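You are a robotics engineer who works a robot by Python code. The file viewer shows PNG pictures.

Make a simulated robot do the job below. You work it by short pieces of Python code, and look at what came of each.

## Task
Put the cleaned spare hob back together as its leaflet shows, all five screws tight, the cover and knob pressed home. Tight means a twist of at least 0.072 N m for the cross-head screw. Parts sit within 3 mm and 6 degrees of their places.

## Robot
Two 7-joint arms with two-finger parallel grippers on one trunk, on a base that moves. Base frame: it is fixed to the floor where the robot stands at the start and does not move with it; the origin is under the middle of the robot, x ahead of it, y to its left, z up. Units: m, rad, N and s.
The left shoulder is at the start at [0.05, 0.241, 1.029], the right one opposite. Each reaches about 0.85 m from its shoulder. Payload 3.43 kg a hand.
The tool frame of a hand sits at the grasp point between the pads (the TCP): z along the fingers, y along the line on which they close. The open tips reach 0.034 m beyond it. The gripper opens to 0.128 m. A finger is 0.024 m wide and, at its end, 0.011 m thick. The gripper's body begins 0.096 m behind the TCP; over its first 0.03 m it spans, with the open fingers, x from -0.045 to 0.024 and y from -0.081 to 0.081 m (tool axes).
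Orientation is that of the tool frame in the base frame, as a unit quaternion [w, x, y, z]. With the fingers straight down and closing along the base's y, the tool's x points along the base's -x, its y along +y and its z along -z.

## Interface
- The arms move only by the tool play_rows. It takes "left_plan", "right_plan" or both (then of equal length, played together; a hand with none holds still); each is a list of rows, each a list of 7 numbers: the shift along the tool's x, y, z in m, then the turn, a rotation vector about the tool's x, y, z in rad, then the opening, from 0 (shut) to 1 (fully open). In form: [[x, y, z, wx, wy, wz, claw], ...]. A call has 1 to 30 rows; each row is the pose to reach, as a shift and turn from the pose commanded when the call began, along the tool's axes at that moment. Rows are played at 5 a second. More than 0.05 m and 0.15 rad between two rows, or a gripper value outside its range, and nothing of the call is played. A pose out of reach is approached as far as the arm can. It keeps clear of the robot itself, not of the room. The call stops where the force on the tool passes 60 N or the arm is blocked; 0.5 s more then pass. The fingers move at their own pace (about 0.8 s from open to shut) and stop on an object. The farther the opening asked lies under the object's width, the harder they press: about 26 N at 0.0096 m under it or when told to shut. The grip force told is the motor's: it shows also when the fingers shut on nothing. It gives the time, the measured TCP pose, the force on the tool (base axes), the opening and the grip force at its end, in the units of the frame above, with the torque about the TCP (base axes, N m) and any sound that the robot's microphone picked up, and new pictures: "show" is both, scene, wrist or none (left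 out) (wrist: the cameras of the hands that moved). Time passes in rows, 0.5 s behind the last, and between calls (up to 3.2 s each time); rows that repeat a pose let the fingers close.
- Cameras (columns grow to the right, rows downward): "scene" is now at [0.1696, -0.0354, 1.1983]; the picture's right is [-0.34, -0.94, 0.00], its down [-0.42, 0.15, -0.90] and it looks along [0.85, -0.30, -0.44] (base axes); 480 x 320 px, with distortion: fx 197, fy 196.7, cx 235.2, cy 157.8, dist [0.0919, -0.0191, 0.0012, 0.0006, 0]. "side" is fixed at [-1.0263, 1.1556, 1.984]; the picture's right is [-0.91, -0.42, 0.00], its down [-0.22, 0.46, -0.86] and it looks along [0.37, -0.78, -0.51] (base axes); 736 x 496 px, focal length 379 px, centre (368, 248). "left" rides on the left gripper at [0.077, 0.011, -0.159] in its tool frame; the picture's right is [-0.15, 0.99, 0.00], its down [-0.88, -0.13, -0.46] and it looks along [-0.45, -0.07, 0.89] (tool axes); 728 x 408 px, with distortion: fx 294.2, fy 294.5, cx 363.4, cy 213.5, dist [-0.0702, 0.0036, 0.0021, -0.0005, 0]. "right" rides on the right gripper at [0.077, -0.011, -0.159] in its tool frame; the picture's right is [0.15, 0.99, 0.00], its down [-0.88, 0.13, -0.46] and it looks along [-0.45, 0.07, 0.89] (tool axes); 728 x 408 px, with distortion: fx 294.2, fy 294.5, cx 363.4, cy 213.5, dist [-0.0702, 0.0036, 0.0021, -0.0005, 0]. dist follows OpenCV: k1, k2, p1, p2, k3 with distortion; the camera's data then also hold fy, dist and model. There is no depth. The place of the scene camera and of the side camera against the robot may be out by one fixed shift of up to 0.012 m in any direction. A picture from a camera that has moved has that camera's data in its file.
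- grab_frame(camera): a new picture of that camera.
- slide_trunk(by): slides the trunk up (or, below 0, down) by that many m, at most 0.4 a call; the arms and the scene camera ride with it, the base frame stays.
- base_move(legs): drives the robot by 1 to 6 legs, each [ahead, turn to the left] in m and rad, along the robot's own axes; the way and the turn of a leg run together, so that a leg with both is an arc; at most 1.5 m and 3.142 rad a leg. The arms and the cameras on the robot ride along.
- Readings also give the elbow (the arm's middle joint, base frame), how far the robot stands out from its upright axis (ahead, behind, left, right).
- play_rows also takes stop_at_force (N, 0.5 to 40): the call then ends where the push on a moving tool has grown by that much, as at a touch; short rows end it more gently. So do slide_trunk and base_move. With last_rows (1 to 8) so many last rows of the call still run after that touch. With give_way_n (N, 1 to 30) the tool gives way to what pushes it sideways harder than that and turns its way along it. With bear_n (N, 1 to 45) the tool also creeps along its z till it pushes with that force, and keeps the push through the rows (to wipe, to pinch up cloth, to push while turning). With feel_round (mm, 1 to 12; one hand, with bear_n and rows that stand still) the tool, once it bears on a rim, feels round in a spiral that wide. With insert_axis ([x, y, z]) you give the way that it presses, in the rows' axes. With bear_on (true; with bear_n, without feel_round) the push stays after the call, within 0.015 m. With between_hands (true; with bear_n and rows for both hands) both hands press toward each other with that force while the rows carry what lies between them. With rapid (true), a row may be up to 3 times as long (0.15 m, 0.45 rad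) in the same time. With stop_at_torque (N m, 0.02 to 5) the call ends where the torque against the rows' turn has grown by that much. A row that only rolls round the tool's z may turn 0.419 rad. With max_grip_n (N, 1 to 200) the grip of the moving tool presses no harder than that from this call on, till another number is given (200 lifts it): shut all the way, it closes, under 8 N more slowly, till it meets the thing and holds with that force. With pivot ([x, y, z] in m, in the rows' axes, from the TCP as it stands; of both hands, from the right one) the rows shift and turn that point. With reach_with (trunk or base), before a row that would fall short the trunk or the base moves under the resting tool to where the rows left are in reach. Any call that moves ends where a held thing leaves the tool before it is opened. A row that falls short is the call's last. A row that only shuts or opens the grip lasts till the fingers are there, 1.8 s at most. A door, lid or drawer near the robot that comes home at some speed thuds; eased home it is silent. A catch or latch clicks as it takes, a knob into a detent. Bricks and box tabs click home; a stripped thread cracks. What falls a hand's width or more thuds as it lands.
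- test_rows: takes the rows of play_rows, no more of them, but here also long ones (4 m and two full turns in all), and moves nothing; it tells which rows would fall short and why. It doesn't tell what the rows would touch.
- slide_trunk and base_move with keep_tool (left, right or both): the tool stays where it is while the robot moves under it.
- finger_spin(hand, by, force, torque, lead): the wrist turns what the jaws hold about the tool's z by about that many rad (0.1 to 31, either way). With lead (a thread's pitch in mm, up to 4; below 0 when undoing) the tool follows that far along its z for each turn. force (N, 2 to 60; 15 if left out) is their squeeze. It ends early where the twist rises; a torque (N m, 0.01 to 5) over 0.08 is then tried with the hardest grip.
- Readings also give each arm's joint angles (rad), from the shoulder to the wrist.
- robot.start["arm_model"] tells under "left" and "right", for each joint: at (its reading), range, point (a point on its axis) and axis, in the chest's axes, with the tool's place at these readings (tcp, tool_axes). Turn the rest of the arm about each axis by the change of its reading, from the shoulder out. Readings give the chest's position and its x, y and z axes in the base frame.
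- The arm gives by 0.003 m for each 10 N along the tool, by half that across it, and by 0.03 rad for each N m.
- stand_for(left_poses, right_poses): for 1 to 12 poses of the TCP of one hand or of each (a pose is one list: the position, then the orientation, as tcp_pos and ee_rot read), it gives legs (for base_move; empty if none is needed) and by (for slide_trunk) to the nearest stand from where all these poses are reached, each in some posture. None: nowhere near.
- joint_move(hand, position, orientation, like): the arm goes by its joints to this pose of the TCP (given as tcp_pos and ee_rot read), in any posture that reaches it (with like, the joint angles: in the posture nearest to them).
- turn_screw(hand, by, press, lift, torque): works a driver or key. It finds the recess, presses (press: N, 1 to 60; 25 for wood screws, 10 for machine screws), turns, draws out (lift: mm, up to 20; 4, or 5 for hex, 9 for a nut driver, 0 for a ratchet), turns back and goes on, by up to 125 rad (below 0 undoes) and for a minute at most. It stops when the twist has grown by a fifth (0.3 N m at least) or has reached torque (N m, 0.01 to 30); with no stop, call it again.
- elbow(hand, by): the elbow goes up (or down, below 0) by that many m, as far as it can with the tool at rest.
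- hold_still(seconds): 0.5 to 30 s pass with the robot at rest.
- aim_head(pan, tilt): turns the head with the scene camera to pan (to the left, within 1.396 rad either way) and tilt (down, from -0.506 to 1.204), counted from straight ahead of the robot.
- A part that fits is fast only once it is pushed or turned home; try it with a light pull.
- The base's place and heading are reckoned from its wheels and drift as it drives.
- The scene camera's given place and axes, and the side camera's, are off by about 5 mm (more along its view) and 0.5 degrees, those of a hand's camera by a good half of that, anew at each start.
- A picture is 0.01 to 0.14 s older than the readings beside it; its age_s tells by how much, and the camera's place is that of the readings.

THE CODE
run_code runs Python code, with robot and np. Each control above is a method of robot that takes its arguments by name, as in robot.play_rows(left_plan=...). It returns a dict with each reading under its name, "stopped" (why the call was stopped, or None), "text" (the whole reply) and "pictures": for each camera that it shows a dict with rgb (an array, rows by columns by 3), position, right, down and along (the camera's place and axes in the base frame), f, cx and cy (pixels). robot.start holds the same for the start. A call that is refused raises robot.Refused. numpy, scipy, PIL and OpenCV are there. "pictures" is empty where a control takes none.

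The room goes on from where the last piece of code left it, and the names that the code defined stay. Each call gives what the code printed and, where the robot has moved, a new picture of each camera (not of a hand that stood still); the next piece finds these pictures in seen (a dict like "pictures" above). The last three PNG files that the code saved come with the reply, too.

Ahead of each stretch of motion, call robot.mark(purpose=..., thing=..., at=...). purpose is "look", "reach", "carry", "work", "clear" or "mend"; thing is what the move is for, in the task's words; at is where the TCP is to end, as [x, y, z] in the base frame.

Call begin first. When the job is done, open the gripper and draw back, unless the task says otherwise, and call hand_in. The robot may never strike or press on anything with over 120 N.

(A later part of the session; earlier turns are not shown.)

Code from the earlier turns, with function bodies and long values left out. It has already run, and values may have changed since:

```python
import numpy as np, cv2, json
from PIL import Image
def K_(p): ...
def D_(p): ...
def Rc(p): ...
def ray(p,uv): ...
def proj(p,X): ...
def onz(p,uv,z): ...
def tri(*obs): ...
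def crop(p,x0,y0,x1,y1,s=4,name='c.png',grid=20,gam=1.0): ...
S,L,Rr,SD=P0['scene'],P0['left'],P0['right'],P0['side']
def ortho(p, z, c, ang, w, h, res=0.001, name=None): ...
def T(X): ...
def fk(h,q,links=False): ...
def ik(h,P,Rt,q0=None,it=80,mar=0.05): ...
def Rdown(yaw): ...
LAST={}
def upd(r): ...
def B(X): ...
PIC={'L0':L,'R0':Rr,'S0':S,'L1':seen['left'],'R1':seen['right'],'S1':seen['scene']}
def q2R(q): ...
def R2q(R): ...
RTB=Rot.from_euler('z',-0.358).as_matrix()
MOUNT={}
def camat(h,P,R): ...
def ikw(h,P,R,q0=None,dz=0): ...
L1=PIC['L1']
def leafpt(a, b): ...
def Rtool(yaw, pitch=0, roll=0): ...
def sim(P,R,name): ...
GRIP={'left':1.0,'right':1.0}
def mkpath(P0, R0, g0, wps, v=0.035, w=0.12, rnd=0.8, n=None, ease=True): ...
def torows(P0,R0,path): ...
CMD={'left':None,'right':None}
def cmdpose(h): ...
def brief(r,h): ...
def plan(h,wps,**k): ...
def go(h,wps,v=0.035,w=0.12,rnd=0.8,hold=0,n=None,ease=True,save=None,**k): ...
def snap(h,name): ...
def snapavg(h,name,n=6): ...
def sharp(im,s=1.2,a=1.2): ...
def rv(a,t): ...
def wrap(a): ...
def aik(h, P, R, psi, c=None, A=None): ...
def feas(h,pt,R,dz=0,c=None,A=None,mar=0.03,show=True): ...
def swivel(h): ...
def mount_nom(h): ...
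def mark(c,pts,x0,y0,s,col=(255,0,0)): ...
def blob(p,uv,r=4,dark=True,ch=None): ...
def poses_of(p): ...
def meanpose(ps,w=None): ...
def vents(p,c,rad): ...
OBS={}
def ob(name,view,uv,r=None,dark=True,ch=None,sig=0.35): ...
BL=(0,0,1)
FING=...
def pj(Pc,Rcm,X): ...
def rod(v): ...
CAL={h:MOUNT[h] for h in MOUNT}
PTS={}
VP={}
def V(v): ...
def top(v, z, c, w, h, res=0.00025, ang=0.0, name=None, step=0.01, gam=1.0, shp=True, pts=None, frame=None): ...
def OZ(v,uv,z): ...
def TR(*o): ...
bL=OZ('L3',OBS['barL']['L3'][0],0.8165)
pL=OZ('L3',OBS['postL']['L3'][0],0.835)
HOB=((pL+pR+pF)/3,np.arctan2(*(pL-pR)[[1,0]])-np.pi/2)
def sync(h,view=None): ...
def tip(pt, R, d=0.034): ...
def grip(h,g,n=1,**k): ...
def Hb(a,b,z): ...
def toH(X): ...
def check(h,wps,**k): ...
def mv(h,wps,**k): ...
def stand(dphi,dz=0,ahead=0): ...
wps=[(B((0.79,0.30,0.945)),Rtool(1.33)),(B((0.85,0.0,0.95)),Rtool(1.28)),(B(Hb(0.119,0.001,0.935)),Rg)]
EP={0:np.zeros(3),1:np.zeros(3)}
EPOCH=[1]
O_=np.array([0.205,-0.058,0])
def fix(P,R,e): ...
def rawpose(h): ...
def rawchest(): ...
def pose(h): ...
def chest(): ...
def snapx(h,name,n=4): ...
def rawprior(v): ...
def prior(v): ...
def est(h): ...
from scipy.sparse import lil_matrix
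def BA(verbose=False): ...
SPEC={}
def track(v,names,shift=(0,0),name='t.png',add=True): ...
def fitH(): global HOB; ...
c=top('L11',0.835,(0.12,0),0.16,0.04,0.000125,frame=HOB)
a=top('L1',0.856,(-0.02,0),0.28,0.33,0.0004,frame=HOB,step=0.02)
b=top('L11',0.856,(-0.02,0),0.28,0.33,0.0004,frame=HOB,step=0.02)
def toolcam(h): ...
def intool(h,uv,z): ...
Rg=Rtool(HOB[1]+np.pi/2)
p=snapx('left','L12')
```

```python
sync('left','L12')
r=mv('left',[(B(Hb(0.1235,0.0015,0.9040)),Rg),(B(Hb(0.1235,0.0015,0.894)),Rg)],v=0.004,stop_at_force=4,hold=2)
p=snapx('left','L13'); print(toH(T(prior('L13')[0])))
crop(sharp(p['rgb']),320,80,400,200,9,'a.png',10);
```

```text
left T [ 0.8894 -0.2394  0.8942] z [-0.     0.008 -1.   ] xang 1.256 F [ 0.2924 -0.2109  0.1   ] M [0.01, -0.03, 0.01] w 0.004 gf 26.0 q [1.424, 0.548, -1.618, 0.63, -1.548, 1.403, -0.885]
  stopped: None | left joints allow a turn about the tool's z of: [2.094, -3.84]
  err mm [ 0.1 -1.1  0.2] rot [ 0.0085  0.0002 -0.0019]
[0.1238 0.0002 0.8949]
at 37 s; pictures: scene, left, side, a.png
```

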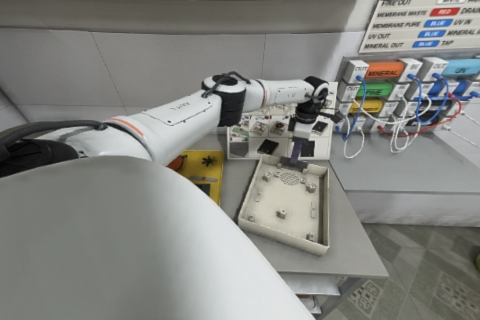

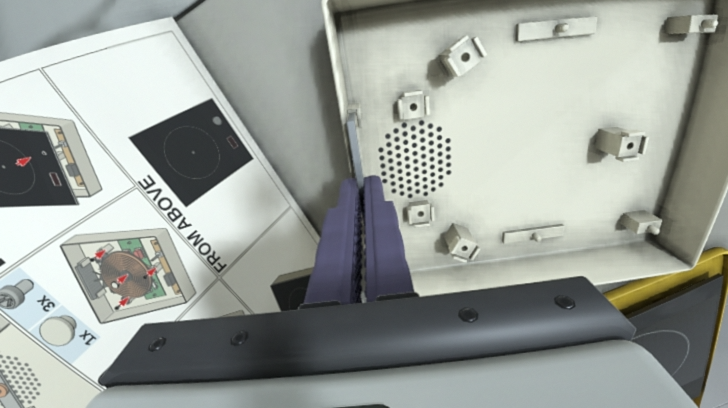

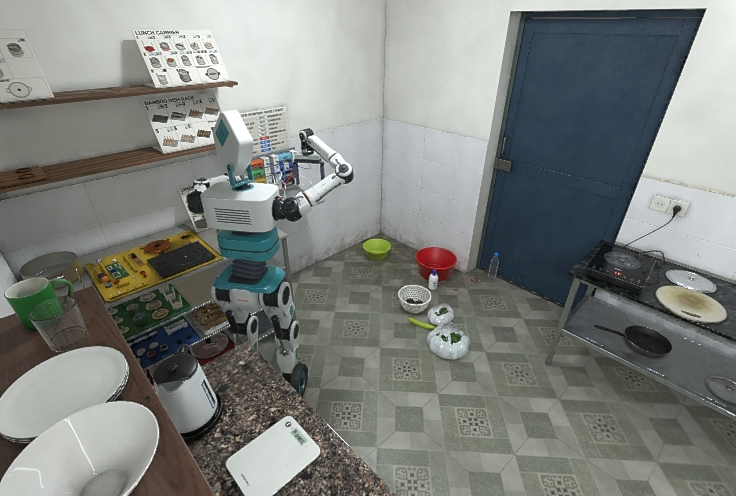

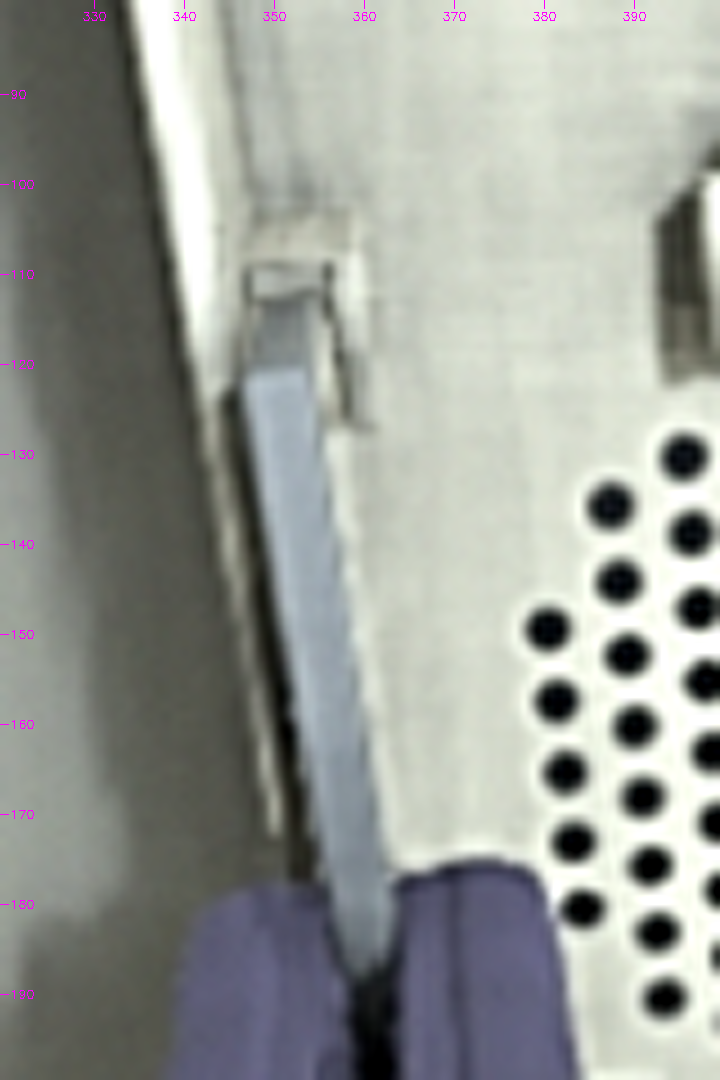

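```python
robot.mark(purpose='clear',thing='the grille',at=list(B(Hb(0.1235,0.0015,0.894))))
r=grip('left',0.15)
p=snapx('left','L14')
c=crop(sharp(p['rgb']),320,80,400,230,8,'a.png',10)
for z,col in((0.8485,(255,0,0)),(0.868,(0,255,0))):
    mark(c,proj(V('L14'),[B(Hb(0.1235,b,z)) for b in(-0.05,0.05)]),320,80,8,col)
Image.fromarray(c).save('a.png')
```

```text
left T [ 0.8892 -0.2396  0.8942] z [-0.     0.008 -1.   ] xang 1.256 F [-0.5269 -0.3039  0.    ] M [-0.02, -0.02, 0.0] w 0.0188 gf 0.0 q [1.424, 0.548, -1.618, 0.63, -1.548, 1.403, -0.885]
  stopped: None | left joints allow a turn about the tool's z of: [2.094, -3.84]
at 38 s; pictures: scene, left, side, a.png
```

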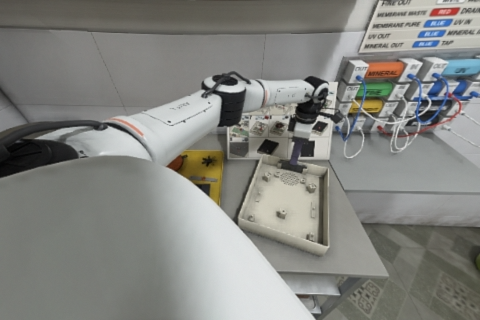

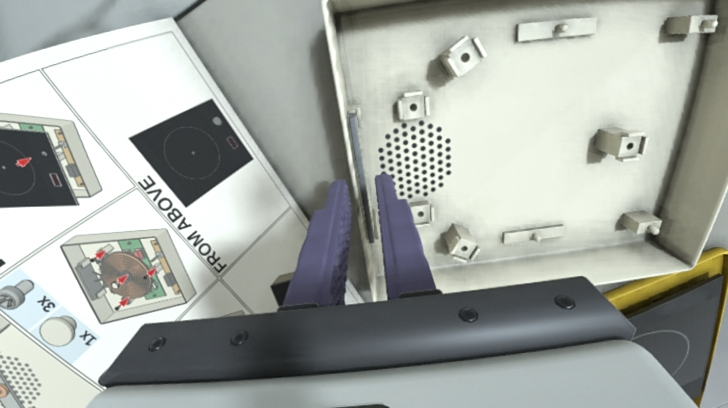

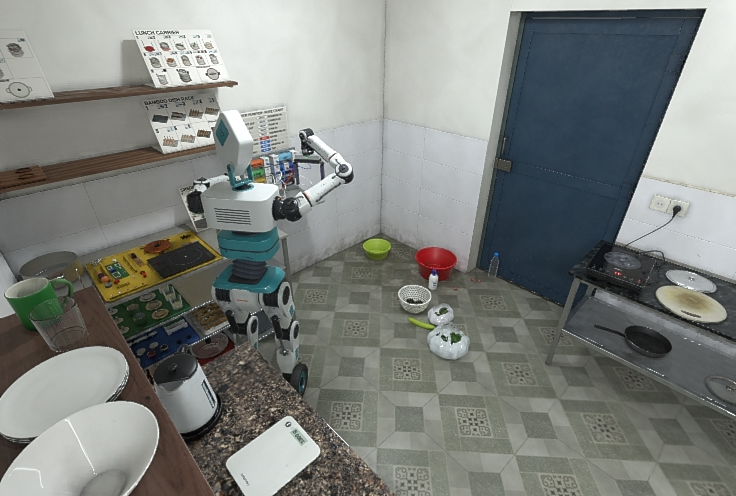

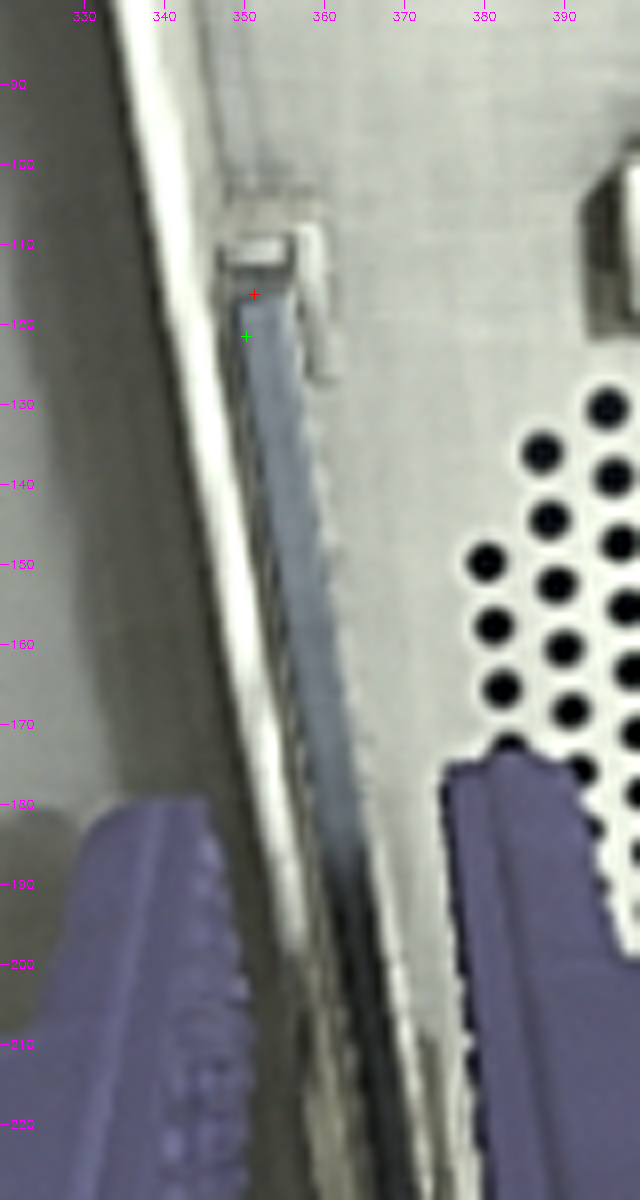

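```python
b1,b2=T(PTS['bar1']),T(PTS['bar2']); bc=(b1+b2)/2; ya=np.arctan2(*(b2-b1)[[1,0]]); print(bc,ya)
Rb=Rtool(ya)
wps=[(B(Hb(0.115,0.015,0.925)),Rg,0.2),(B((0.855,0.0,0.925)),Rtool(1.38),0.3),(tip((bc[0],bc[1],0.845),Rb),Rb,0.3)]
robot.mark(purpose='reach',thing='the fan motor bar',at=list(tip((bc[0],bc[1],0.804),Rb)))
r=mv('left',wps); p=snapx('left','L15')
track('L15',['bar1','bar2','fan','tabF','dot'],name='t1.png'); BA(verbose=('bar1','bar2','fan','tab'))
a=crop(sharp(p['rgb']),310,90,410,230,7,'a.png',10);b=crop(sharp(L1['rgb']),590,10,680,100,10,'a.png',10)
Image.fromarray(np.hstack([a[:900],b])).save('a.png')
```

```text
[0.8428 0.0974 0.8046] 1.437948607896974
left T [0.8436 0.0974 0.8831] z [ 0.003  0.    -1.   ] xang 1.433 F [0.8194 0.093  0.5   ] M [-0.05, 0.02, -0.01] w 0.0377 gf 0.0 q [1.319, 1.672, -1.663, 1.747, -1.611, 1.229, -0.709]
  stopped: None | left joints allow a turn about the tool's z of: [2.269, -3.665]
  err mm [ 0.8 -0.1  4.1] rot [ 0.0003 -0.0028 -0.0049]
L15 {'bar1': (0.8, 0.4), 'bar2': (0.2, 0.2), 'fan': (0.7, 0.2), 'tabF': (2.0, 1.4), 'dot': (2.3, 3.4)}
mountL [ 2.46  1.02  4.31 -2.04  0.07 -4.17 -0.39] +- [0.53 0.42 0.62] R [0. 0. 0. 0. 0. 0. 0.] chi2 42.6 dof 123 ep [ 0.3 -0.5 -2.6] [0.4 0.7 0.8]
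     fan [0.9419 0.0872 0.8094] [0.9 0.5 1.4] 4
    bar1 [0.8369 0.052  0.8038] [0.5 0.4 1.2] 4
    bar2 [0.8495 0.1435 0.8029] [0.6 0.6 1.4] 4
     dot [0.6775 0.1864 0.8177] [0.5 0.9 1.5] {'L5': 0.0, 'L4': 1.6, 'L15': 0.4}
    tabL [0.9559 0.3403 0.8155] [0.7 0.7 1.1] 3
    tabF [0.825  0.2622 0.8159] [0.4 0.6 0.8] 4
at 41 s; pictures: scene, left, side, t1.png, a.png
```

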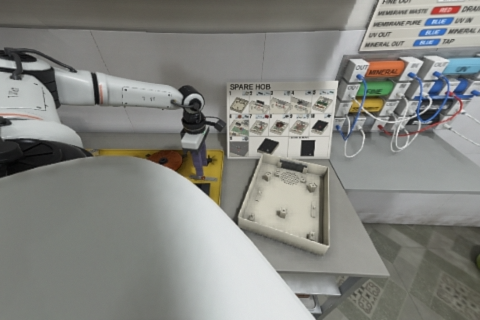

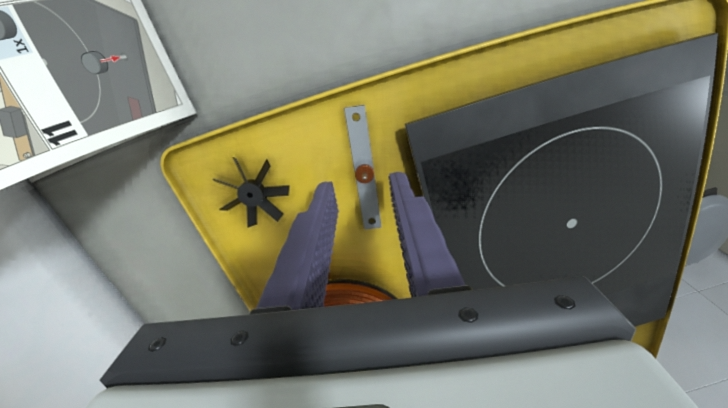

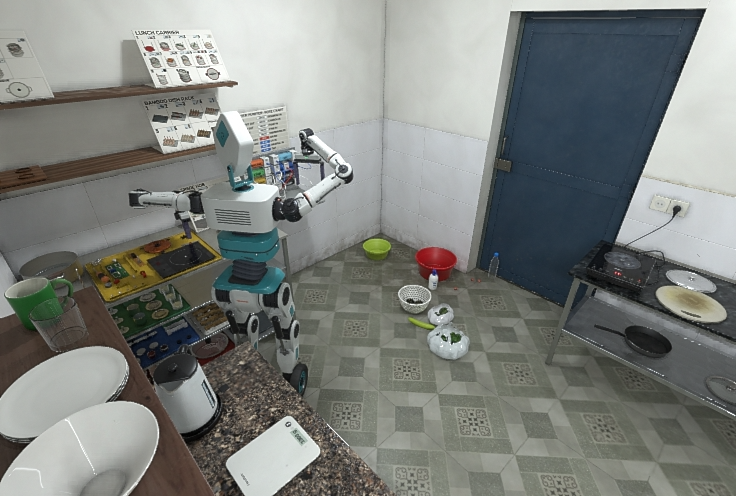

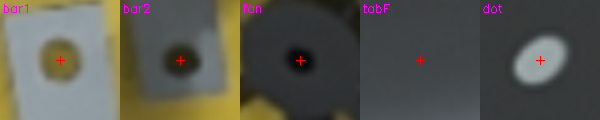

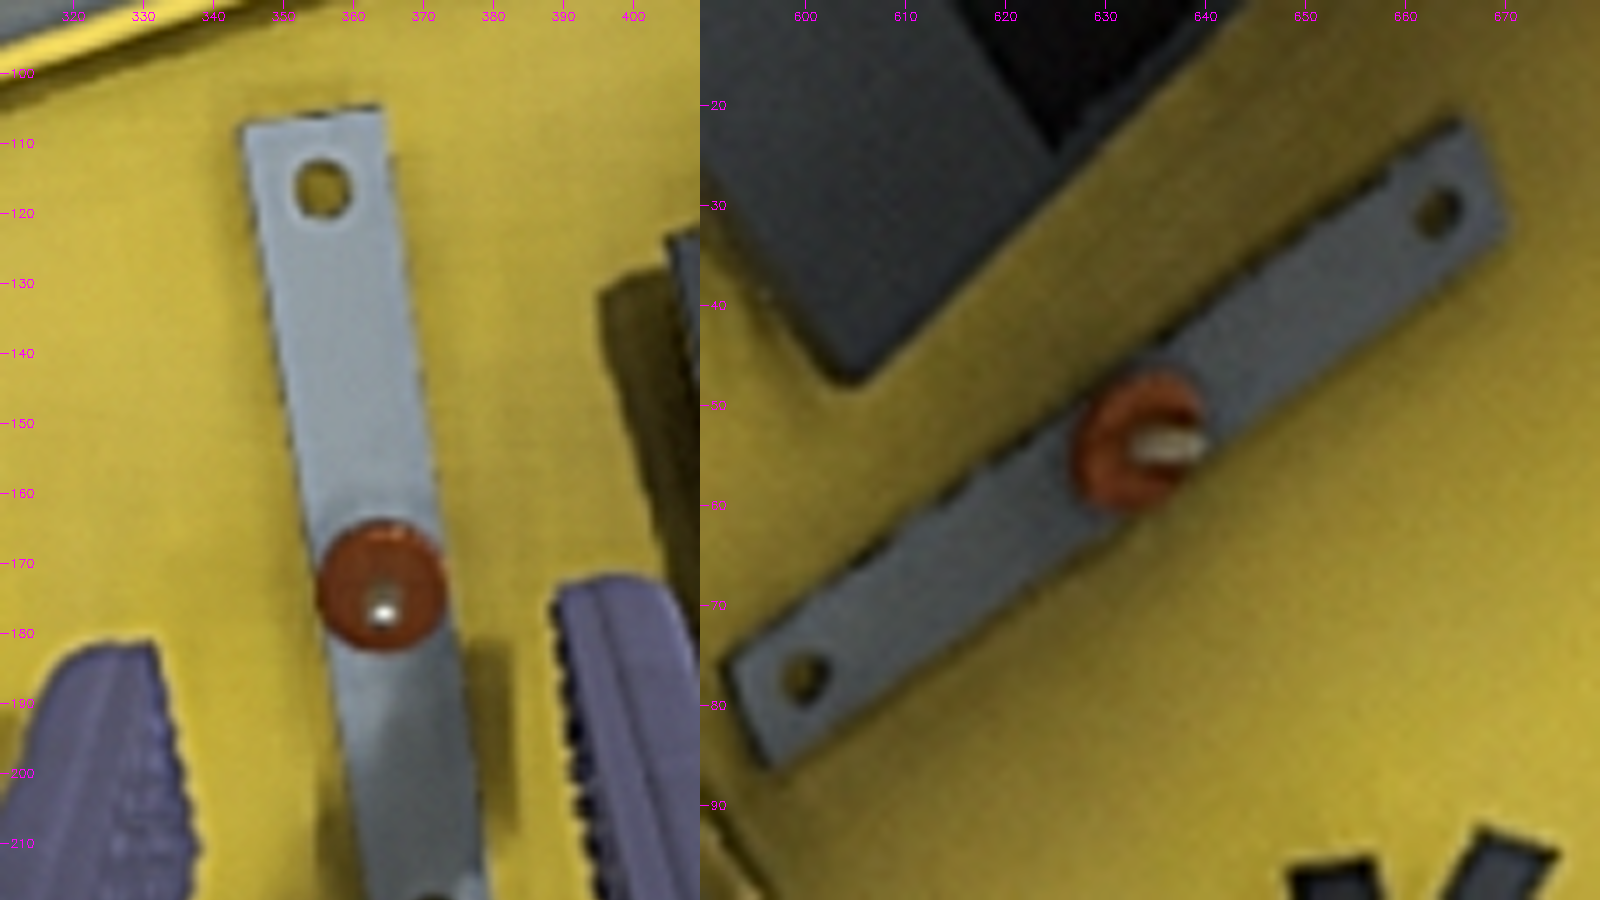

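```python
del OBS['tabF']['L15']; del OBS['dot']['L4']; BA(verbose=('bar1','bar2','fan','tab')); fitH()
b1,b2=T(PTS['bar1']),T(PTS['bar2']); bc=(b1+b2)/2; ya=np.arctan2(*(b2-b1)[[1,0]]); Rb=Rtool(ya); print(bc,ya)
sync('left','L15')
def playpath(h,path,**k):
    P0,R0=cmdpose(h); r=upd(robot.play_rows(**{h+'_plan':torows(P0,R0,path)},**k)); GRIP[h]=path[-1][2]
    CMD[h]=None if (r['stopped'] or 'bear_n' in k or 'give_way_n' in k) else (path[-1][0],path[-1][1]); brief(r,h); return r
def down(h,P,R,g=None,pre=0.004,over=0.003,step=0.0008,f=3,v=0.005,ax=None,**k):
    # straight to `pre` short of P, then creep to `over` past it, stopping at a touch
    g=GRIP[h] if g is None else g; ax=np.array([0,0,-1.]) if ax is None else ax
    P0,R0=cmdpose(h); path=mkpath(P0,R0,GRIP[h],[(P-pre*ax,R,g)],v=v,ease=False)
    n=int(np.ceil((pre+over)/step)); path+=[(P+ax*(-pre+(pre+over)*(i+1)/n),R,g) for i in range(n)]
    assert len(path)<=30,len(path)
    return playpath(h,path,stop_at_force=f,**k)
r=down('left',tip((bc[0],bc[1],0.8015),Rb),Rb,g=0.24,over=0.004)
P,R=est('left'); print('tips',T(P+0.034*R[:,2]))
```

```text
mountL [ 2.55  0.74  4.32 -3.09 -0.34 -4.74 -0.39] +- [0.53 0.43 0.62] R [0. 0. 0. 0. 0. 0. 0.] chi2 25.1 dof 119 ep [ 0.3 -0.2 -2.5] [0.4 0.7 0.9]
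     fan [0.9412 0.0871 0.8106] [1.  0.5 1.4] 4
    bar1 [0.8366 0.052  0.8047] [0.5 0.4 1.3] 4
    bar2 [0.849  0.1432 0.8041] [0.7 0.6 1.4] 4
    tabL [0.9562 0.3407 0.8147] [0.7 0.7 1.2] 3
    tabF [0.8254 0.2623 0.8149] [0.4 0.6 0.9] 3
HOB [ 0.7715 -0.2018  0.8361] -0.31299450667226153 {'postF': [-87.9, -0.0, 836.0], 'postR': [43.9, -76.0, 836.2], 'postL': [43.9, 76.0, 836.1], 'barR': [77.9, -45.9, 818.1], 'barL': [77.8, 46.1, 817.5]}
[0.8428 0.0976 0.8044] 1.4358071822246927
left T [0.8432 0.0977 0.8383] z [ 0.003  0.003 -1.   ] xang 1.433 F [-0.1172 -0.2574 -0.5   ] M [0.02, 0.0, 0.0] w 0.0309 gf 0.0 q [1.239, 1.616, -1.724, 1.689, -1.62, 1.091, -0.703]
  stopped: stopped in row 12 (left hand): the force on the tool changed by as much as was asked; the commanded pose now lies on the row's line, as far along as the tool got | left joints allow a turn about the tool's z of: [2.269, -3.665] / stopped in row 12 (left hand): the force on the tool changed by as much as was asked; the commanded pose now lies on the row's line, as far along as the tool got
tips [0.8428 0.0978 0.8042]
at 44 s; pictures: scene, left, side
```

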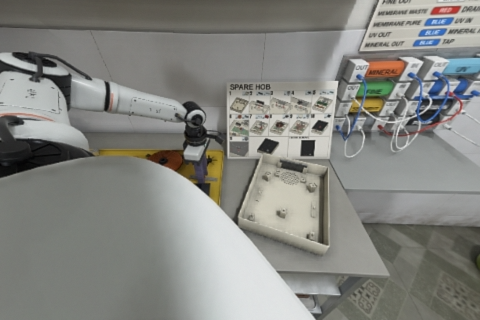

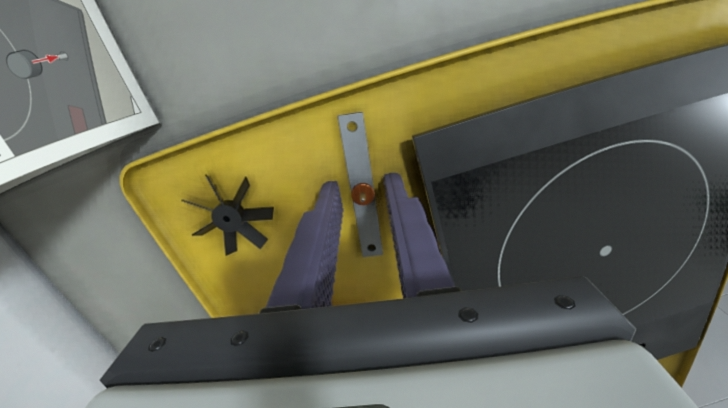

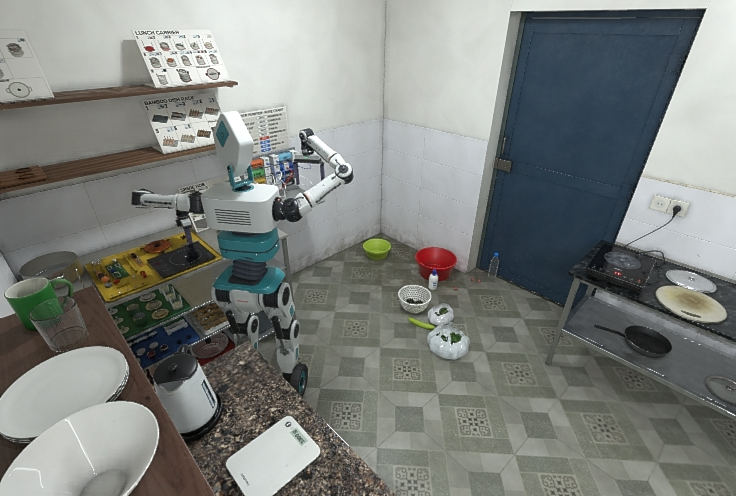

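```python
p=snapx('left','L16'); track('L16',['bar1','bar2','fan','dot'],name='t1.png'); BA(verbose=('bar1','bar2','fan')); sync('left','L16')
r=grip('left',0.0)
p=snapx('left','L17')
P,R=cmdpose('left')
robot.mark(purpose='carry',thing='the fan motor bar',at=list(tip(Hb(0.078,0,0.818),Rg)))
Rg=Rtool(HOB[1]+np.pi/2)
wps=[(P+[0,0,0.03],R),(tip((0.845,0.03,0.885),Rg),Rtool(1.38)),(tip(Hb(0.075,0.05,0.885),Rg),Rg),(tip(Hb(0.078,0.0,0.862),Rg),Rg)]
print(check('left',wps))
crop(sharp(PIC['L17']['rgb']),310,100,410,230,7,'a.png',10);
```

```text
L16 {'bar1': (0.3, 0.0), 'bar2': (0.3, -0.0), 'fan': (0.5, -0.0), 'dot': (-0.2, -0.1)}
mountL [ 2.57  0.74  4.31 -3.08 -0.41 -4.74 -0.38] +- [0.51 0.42 0.62] R [0. 0. 0. 0. 0. 0. 0.] chi2 25.4 dof 127 ep [ 0.3 -0.3 -2.5] [0.4 0.7 0.8]
     fan [0.9411 0.0871 0.8105] [0.9 0.5 1.3] 5
    bar1 [0.8367 0.052  0.8046] [0.5 0.4 1.2] 5
    bar2 [0.849  0.1432 0.804 ] [0.6 0.6 1.2] 5
left T [0.8432 0.0974 0.8385] z [ 0.001  0.004 -1.   ] xang 1.435 F [ 0.2924 -0.2109  0.6   ] M [0.02, 0.04, -0.02] w 0.0151 gf 25.6 q [1.239, 1.616, -1.723, 1.689, -1.62, 1.091, -0.703]
  stopped: None | left joints allow a turn about the tool's z of: [2.269, -3.665]
True
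at 45 s; pictures: scene, left, side, t1.png, a.png
```

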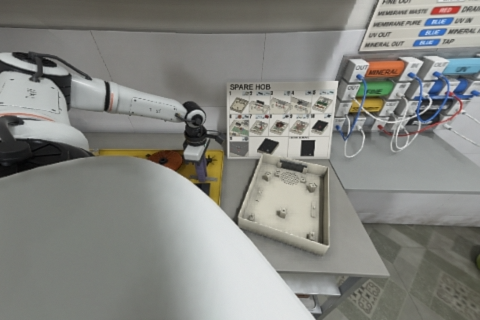

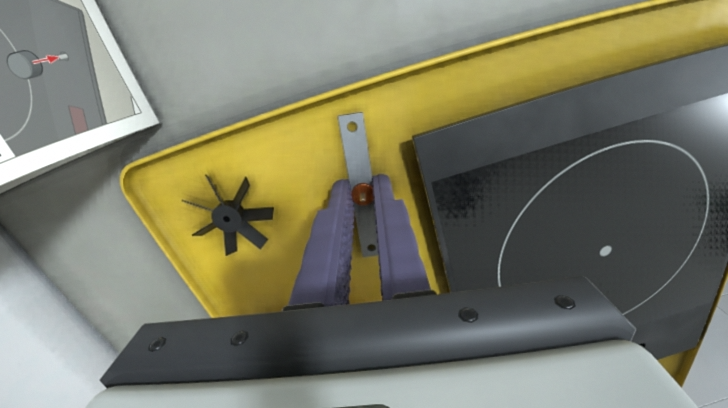

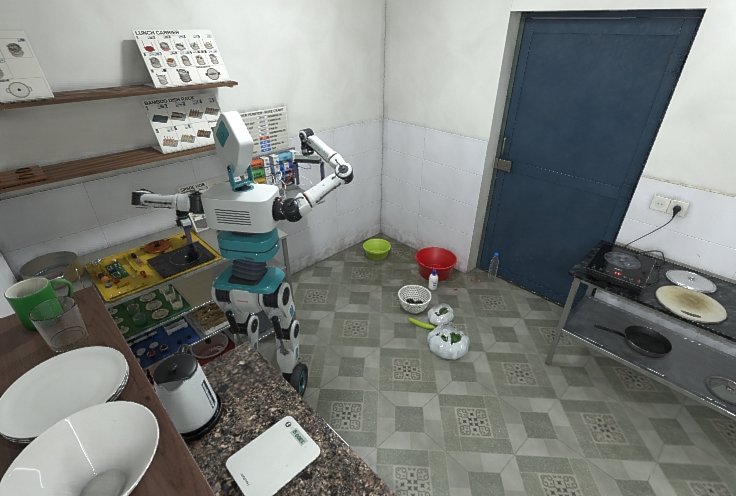

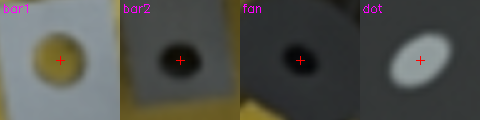

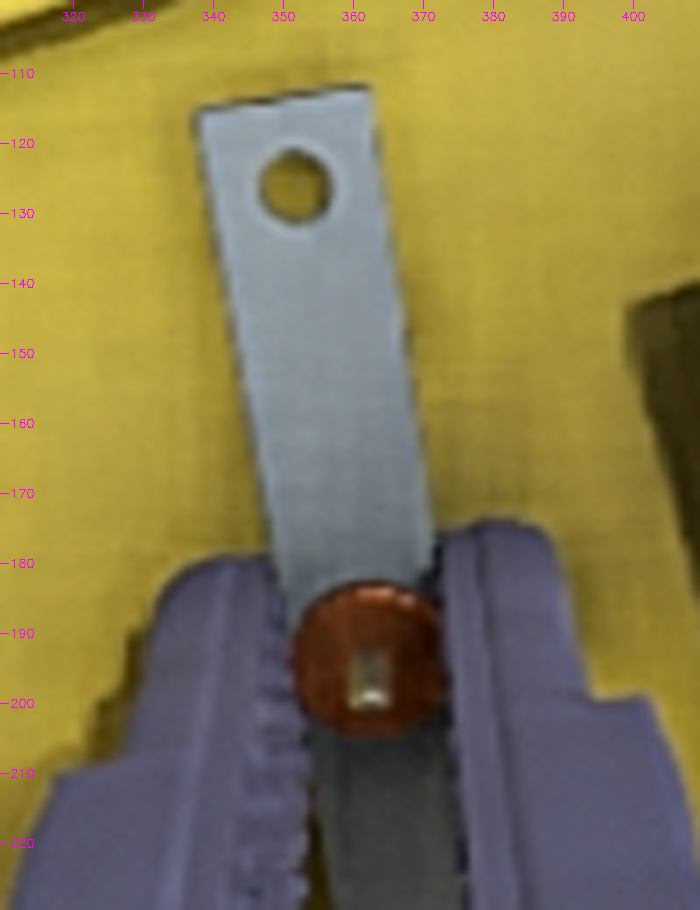

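```python
wps=[(P+[0,0,0.035],R),(tip((0.845,0.03,0.885),Rg),Rtool(1.38)),(tip(Hb(0.075,0.03,0.885),Rg),Rg),(tip(Hb(0.078,0.0,0.86),Rg),Rg),(tip(Hb(0.078,0.0,0.833),Rg),Rg)]
r=mv('left',wps,v=0.03); p=snapx('left','L18')
track('L18',['postF','postR','postL','vent3'],name='t1.png'); BA(); fitH()
print('TCP',toH(T(VP['L18'][0])))
crop(sharp(p['rgb']),310,90,410,280,7,'a.png',10);
```

```text
left T [ 0.8476 -0.2265  0.8667] z [ 0.    -0.003 -1.   ] xang 1.260 F [-0.8659  0.3167 -1.1   ] M [-0.02, 0.02, 0.0] w 0.0151 gf 25.9 q [1.353, 0.7, -1.56, 0.997, -1.641, 1.372, -0.661]
  stopped: None | left joints allow a turn about the tool's z of: [2.269, -3.665]
  err mm [ 1.8 -0.7 -0.3] rot [-0.0028 -0.0001  0.0018]
L18 {'postF': (-0.9, 0.5), 'postR': (-0.7, 0.6), 'postL': (1.2, 10.6), 'vent3': (-0.5, 0.4)}
mountL [ 2.71  0.75  4.32 -2.97 -1.   -5.05 -0.38] +- [0.51 0.41 0.62] R [0. 0. 0. 0. 0. 0. 0.] chi2 717.5 dof 135 ep [ 0.3 -0.1 -2.6] [0.4 0.7 0.8]
   postL [ 0.8364 -0.1434  0.8378] [0.6 0.6 1.3] {'L3': 0.2, 'L11': 0.6, 'L12': 0.7, 'L18': 9.1}
HOB [ 0.7715 -0.2019  0.8367] -0.31319623560771914 {'postF': [-87.8, 0.1, 835.9], 'postR': [44.0, -75.8, 836.4], 'postL': [43.8, 75.7, 837.8], 'barR': [77.9, -45.7, 818.5], 'barL': [77.8, 46.2, 817.9]}
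TCP [ 0.0794 -0.0001  0.8665]
at 49 s; pictures: scene, left, side, t1.png, a.png
```

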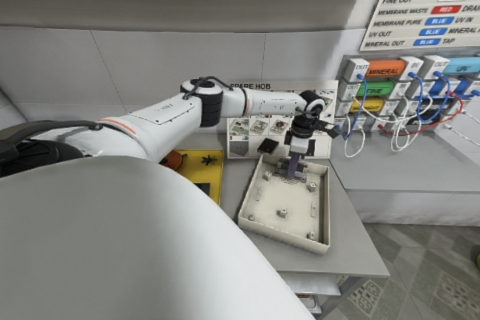

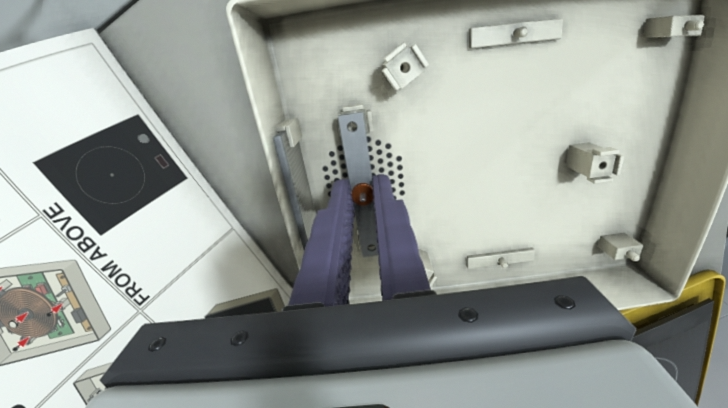

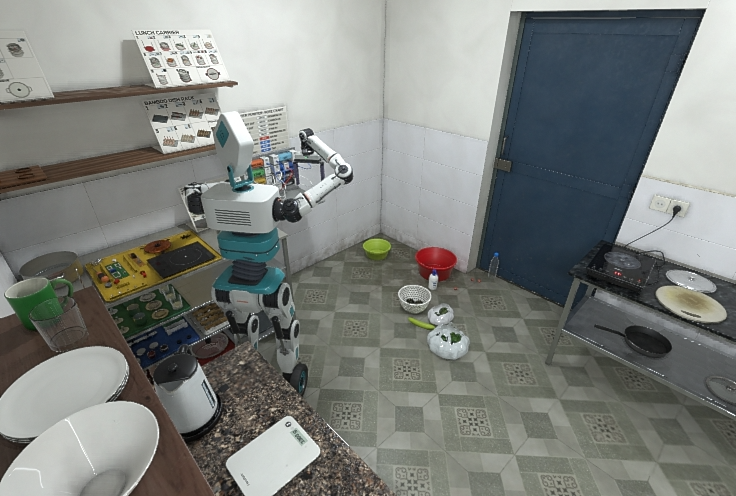

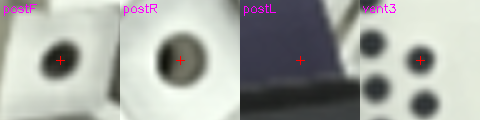

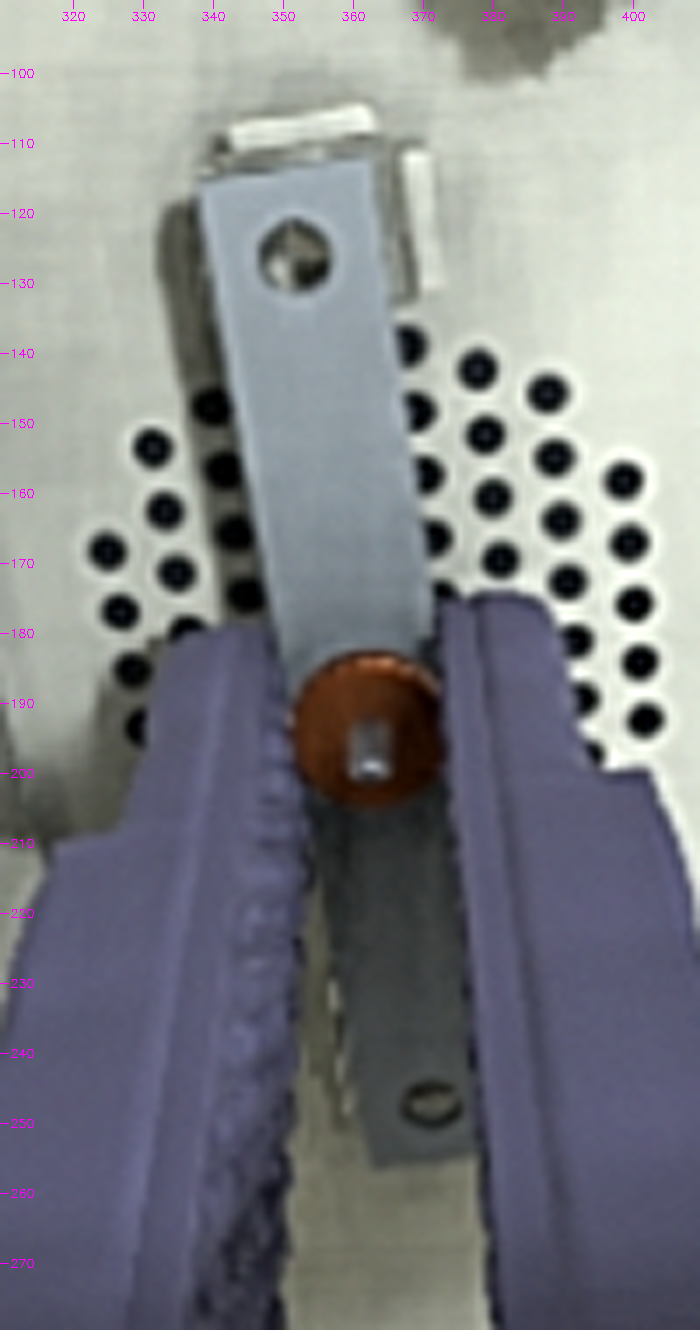

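```python
del OBS['postL']['L18']
_track=track
def track(v,names,shift=(0,0),name='t.png',tol=2.0):
    _track(v,names,shift,name); p=V(v); d={n:OBS[n][v][0]-proj(p,PTS[n])[0] for n in names if v in OBS.get(n,{})}
    if d:
        m=np.median(list(d.values()),0)
        for n in d:
            if np.linalg.norm(d[n]-m)>tol: del OBS[n][v]; print('  dropped',n)
BA(); fitH()
h1=blob(PIC['L17'],(351.7,126.2),7,ch=BL); print(h1)
for z in(0.032,0.033,0.034):
    a,b=intool('left',h1,z),intool('left',(371.3,247.3),z); print(a,b,np.linalg.norm(a-b))
def fit2(src,dst):
    # tool pose (straight down) that puts tool points src (x,y) on table points dst
    s=np.array(src)[:,:2]*[-1,1]; d=np.array(dst)[:,:2]; s0,d0=s-s.mean(0),d-d.mean(0)
    a=np.arctan2((s0[:,0]*d0[:,1]-s0[:,1]*d0[:,0]).sum(),(s0*d0).sum()); Rm=np.array([[np.cos(a),-np.sin(a)],[np.sin(a),np.cos(a)]])
    return d.mean(0)-Rm@s.mean(0),a
xy,ya=fit2([intool('left',h1,0.033),intool('left',(371.3,247.3),0.033)],[T(PTS['barR']),T(PTS['barL'])]); print(toH([*xy,0]),ya)
sync('left','L18'); R=Rtool(ya)
r=down('left',tip((*xy,0.8195),R),R,pre=0.007,over=0.003,f=3)
p=snapx('left','L19'); print('tips',toH(T(prior('L19')[0]))-[0,0,0.034])
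crop(sharp(p['rgb']),310,90,410,280,7,'a.png',10);
```

```text
mountL [ 2.63  0.78  4.29 -2.92 -0.59 -4.77 -0.38] +- [0.51 0.41 0.62] R [0. 0. 0. 0. 0. 0. 0.] chi2 26.3 dof 133 ep [ 0.3 -0.3 -2.5] [0.4 0.7 0.8]
HOB [ 0.7716 -0.2018  0.836 ] -0.3131090361214987 {'postF': [-87.9, 0.0, 835.8], 'postR': [44.0, -76.0, 836.1], 'postL': [43.9, 76.0, 836.0], 'barR': [77.9, -45.9, 818.0], 'barL': [77.8, 46.2, 817.4]}
(351.88, 126.3)
[0.0463 0.0002 0.032 ] [-0.0444  0.0004  0.032 ] 0.09075183900937771
[0.0462 0.0001 0.033 ] [-0.0451  0.0003  0.033 ] 0.09123790576498571
[0.046  0.0001 0.034 ] [-0.0457  0.0003  0.034 ] 0.09172397252059371
[0.0781 0.0006 0.    ] 1.2559359330947562
left T [ 0.846  -0.2249  0.8545] z [ 0.    -0.003 -1.   ] xang 1.260 F [ 0.8652 -1.1711 -0.3   ] M [0.03, -0.01, -0.07] w 0.0151 gf 26.1 q [1.332, 0.696, -1.562, 0.991, -1.646, 1.349, -0.661]
  stopped: stopped in row 11 (left hand): the force on the tool changed by as much as was asked; the commanded pose now lies on the row's line, as far along as the tool got | left joints allow a turn about the tool's z of: [2.269, -3.665] / stopped in row 11 (left hand): the force on the tool changed by as much as was asked; the commanded pose now lies on the row's line, as far along as the tool got
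tips [0.0785 0.0011 0.8208]
at 51 s; pictures: scene, left, side, a.png
```

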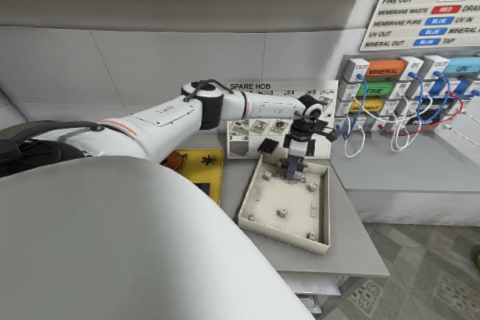

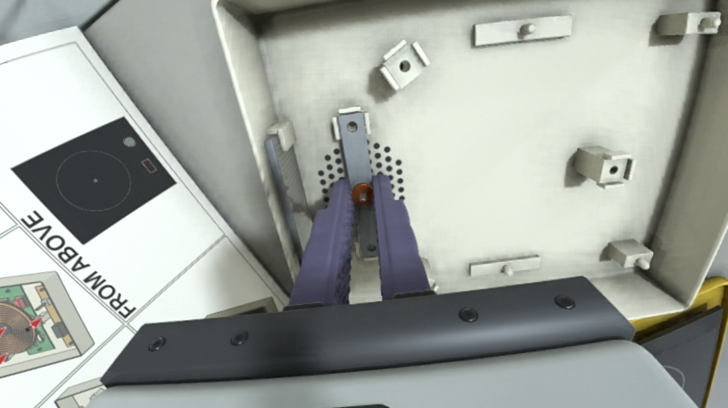

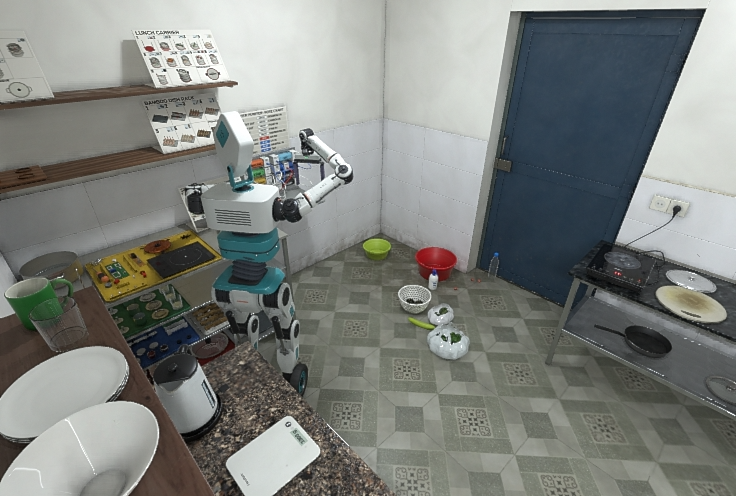

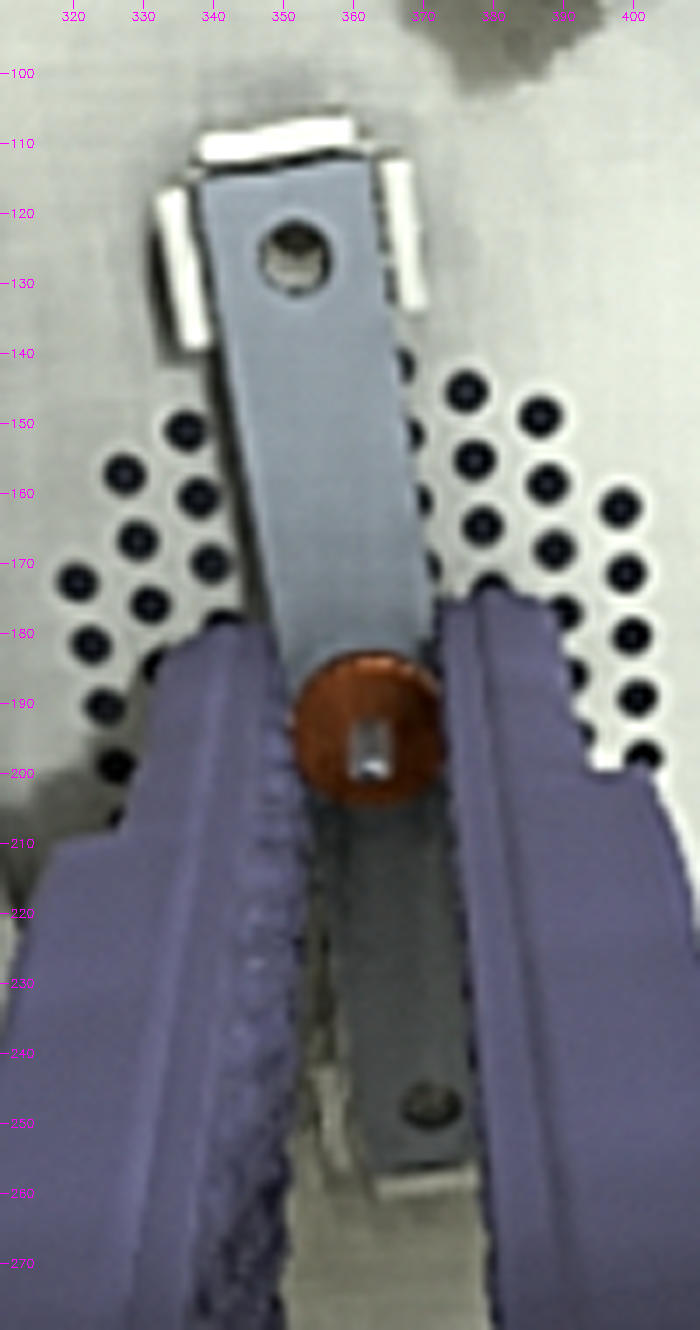

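```python
robot.mark(purpose='clear',thing='the fan motor bar',at=list(tip(Hb(0.06,0.01,0.88),R)))
sync('left'); r=grip('left',0.2)
P,R=cmdpose('left')
r=mv('left',[(P+[0,0,0.03],R,0.22),(tip(Hb(0.055,0.04,0.885),R),R,0.25)],v=0.025); p=snapx('left','L20')
track('L20',['postF','postR','vent3'],name='t1.png'); BA(); fitH()
top('L20',0.820,(0.085,0),0.2,0.11,0.000125,frame=HOB,name='a.png',pts=[(0.0779,-0.046),(0.0779,0.046)]);
```

```text
left T [ 0.8461 -0.2244  0.8532] z [ 0.    -0.003 -1.   ] xang 1.260 F [ 0.7372 -0.2581  0.2   ] M [-0.03, 0.01, -0.01] w 0.025 gf 0.1 q [1.332, 0.702, -1.564, 0.998, -1.646, 1.349, -0.661]
  stopped: None | left joints allow a turn about the tool's z of: [2.269, -3.665]
left T [ 0.8349 -0.1798  0.9182] z [-0.004  0.004 -1.   ] xang 1.260 F [ 0.1988 -0.2459 -0.4   ] M [0.02, 0.03, -0.03] w 0.0322 gf 0.0 q [1.426, 0.904, -1.539, 1.3, -1.634, 1.473, -0.565]
  stopped: None | left joints allow a turn about the tool's z of: [2.443, -3.491]
  err mm [-1.3  0.9 -0.8] rot [ 0.0051  0.0042 -0.0002]
L20 {'postF': (-0.5, 0.6), 'postR': (-0.0, 1.0), 'vent3': (-0.1, 0.5)}
mountL [ 2.58  0.82  4.26 -2.88 -0.3  -4.56 -0.38] +- [0.5  0.41 0.62] R [0. 0. 0. 0. 0. 0. 0.] chi2 27.4 dof 139 ep [ 0.2 -0.3 -2.5] [0.4 0.6 0.8]
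HOB [ 0.7716 -0.2018  0.8358] -0.31330930370402815 {'postF': [-87.9, -0.0, 835.8], 'postR': [43.9, -76.0, 835.9], 'postL': [43.9, 76.0, 835.8], 'barR': [77.9, -46.0, 817.9], 'barL': [77.9, 46.2, 817.2]}
at 54 s; pictures: scene, left, side, t1.png, a.png
```

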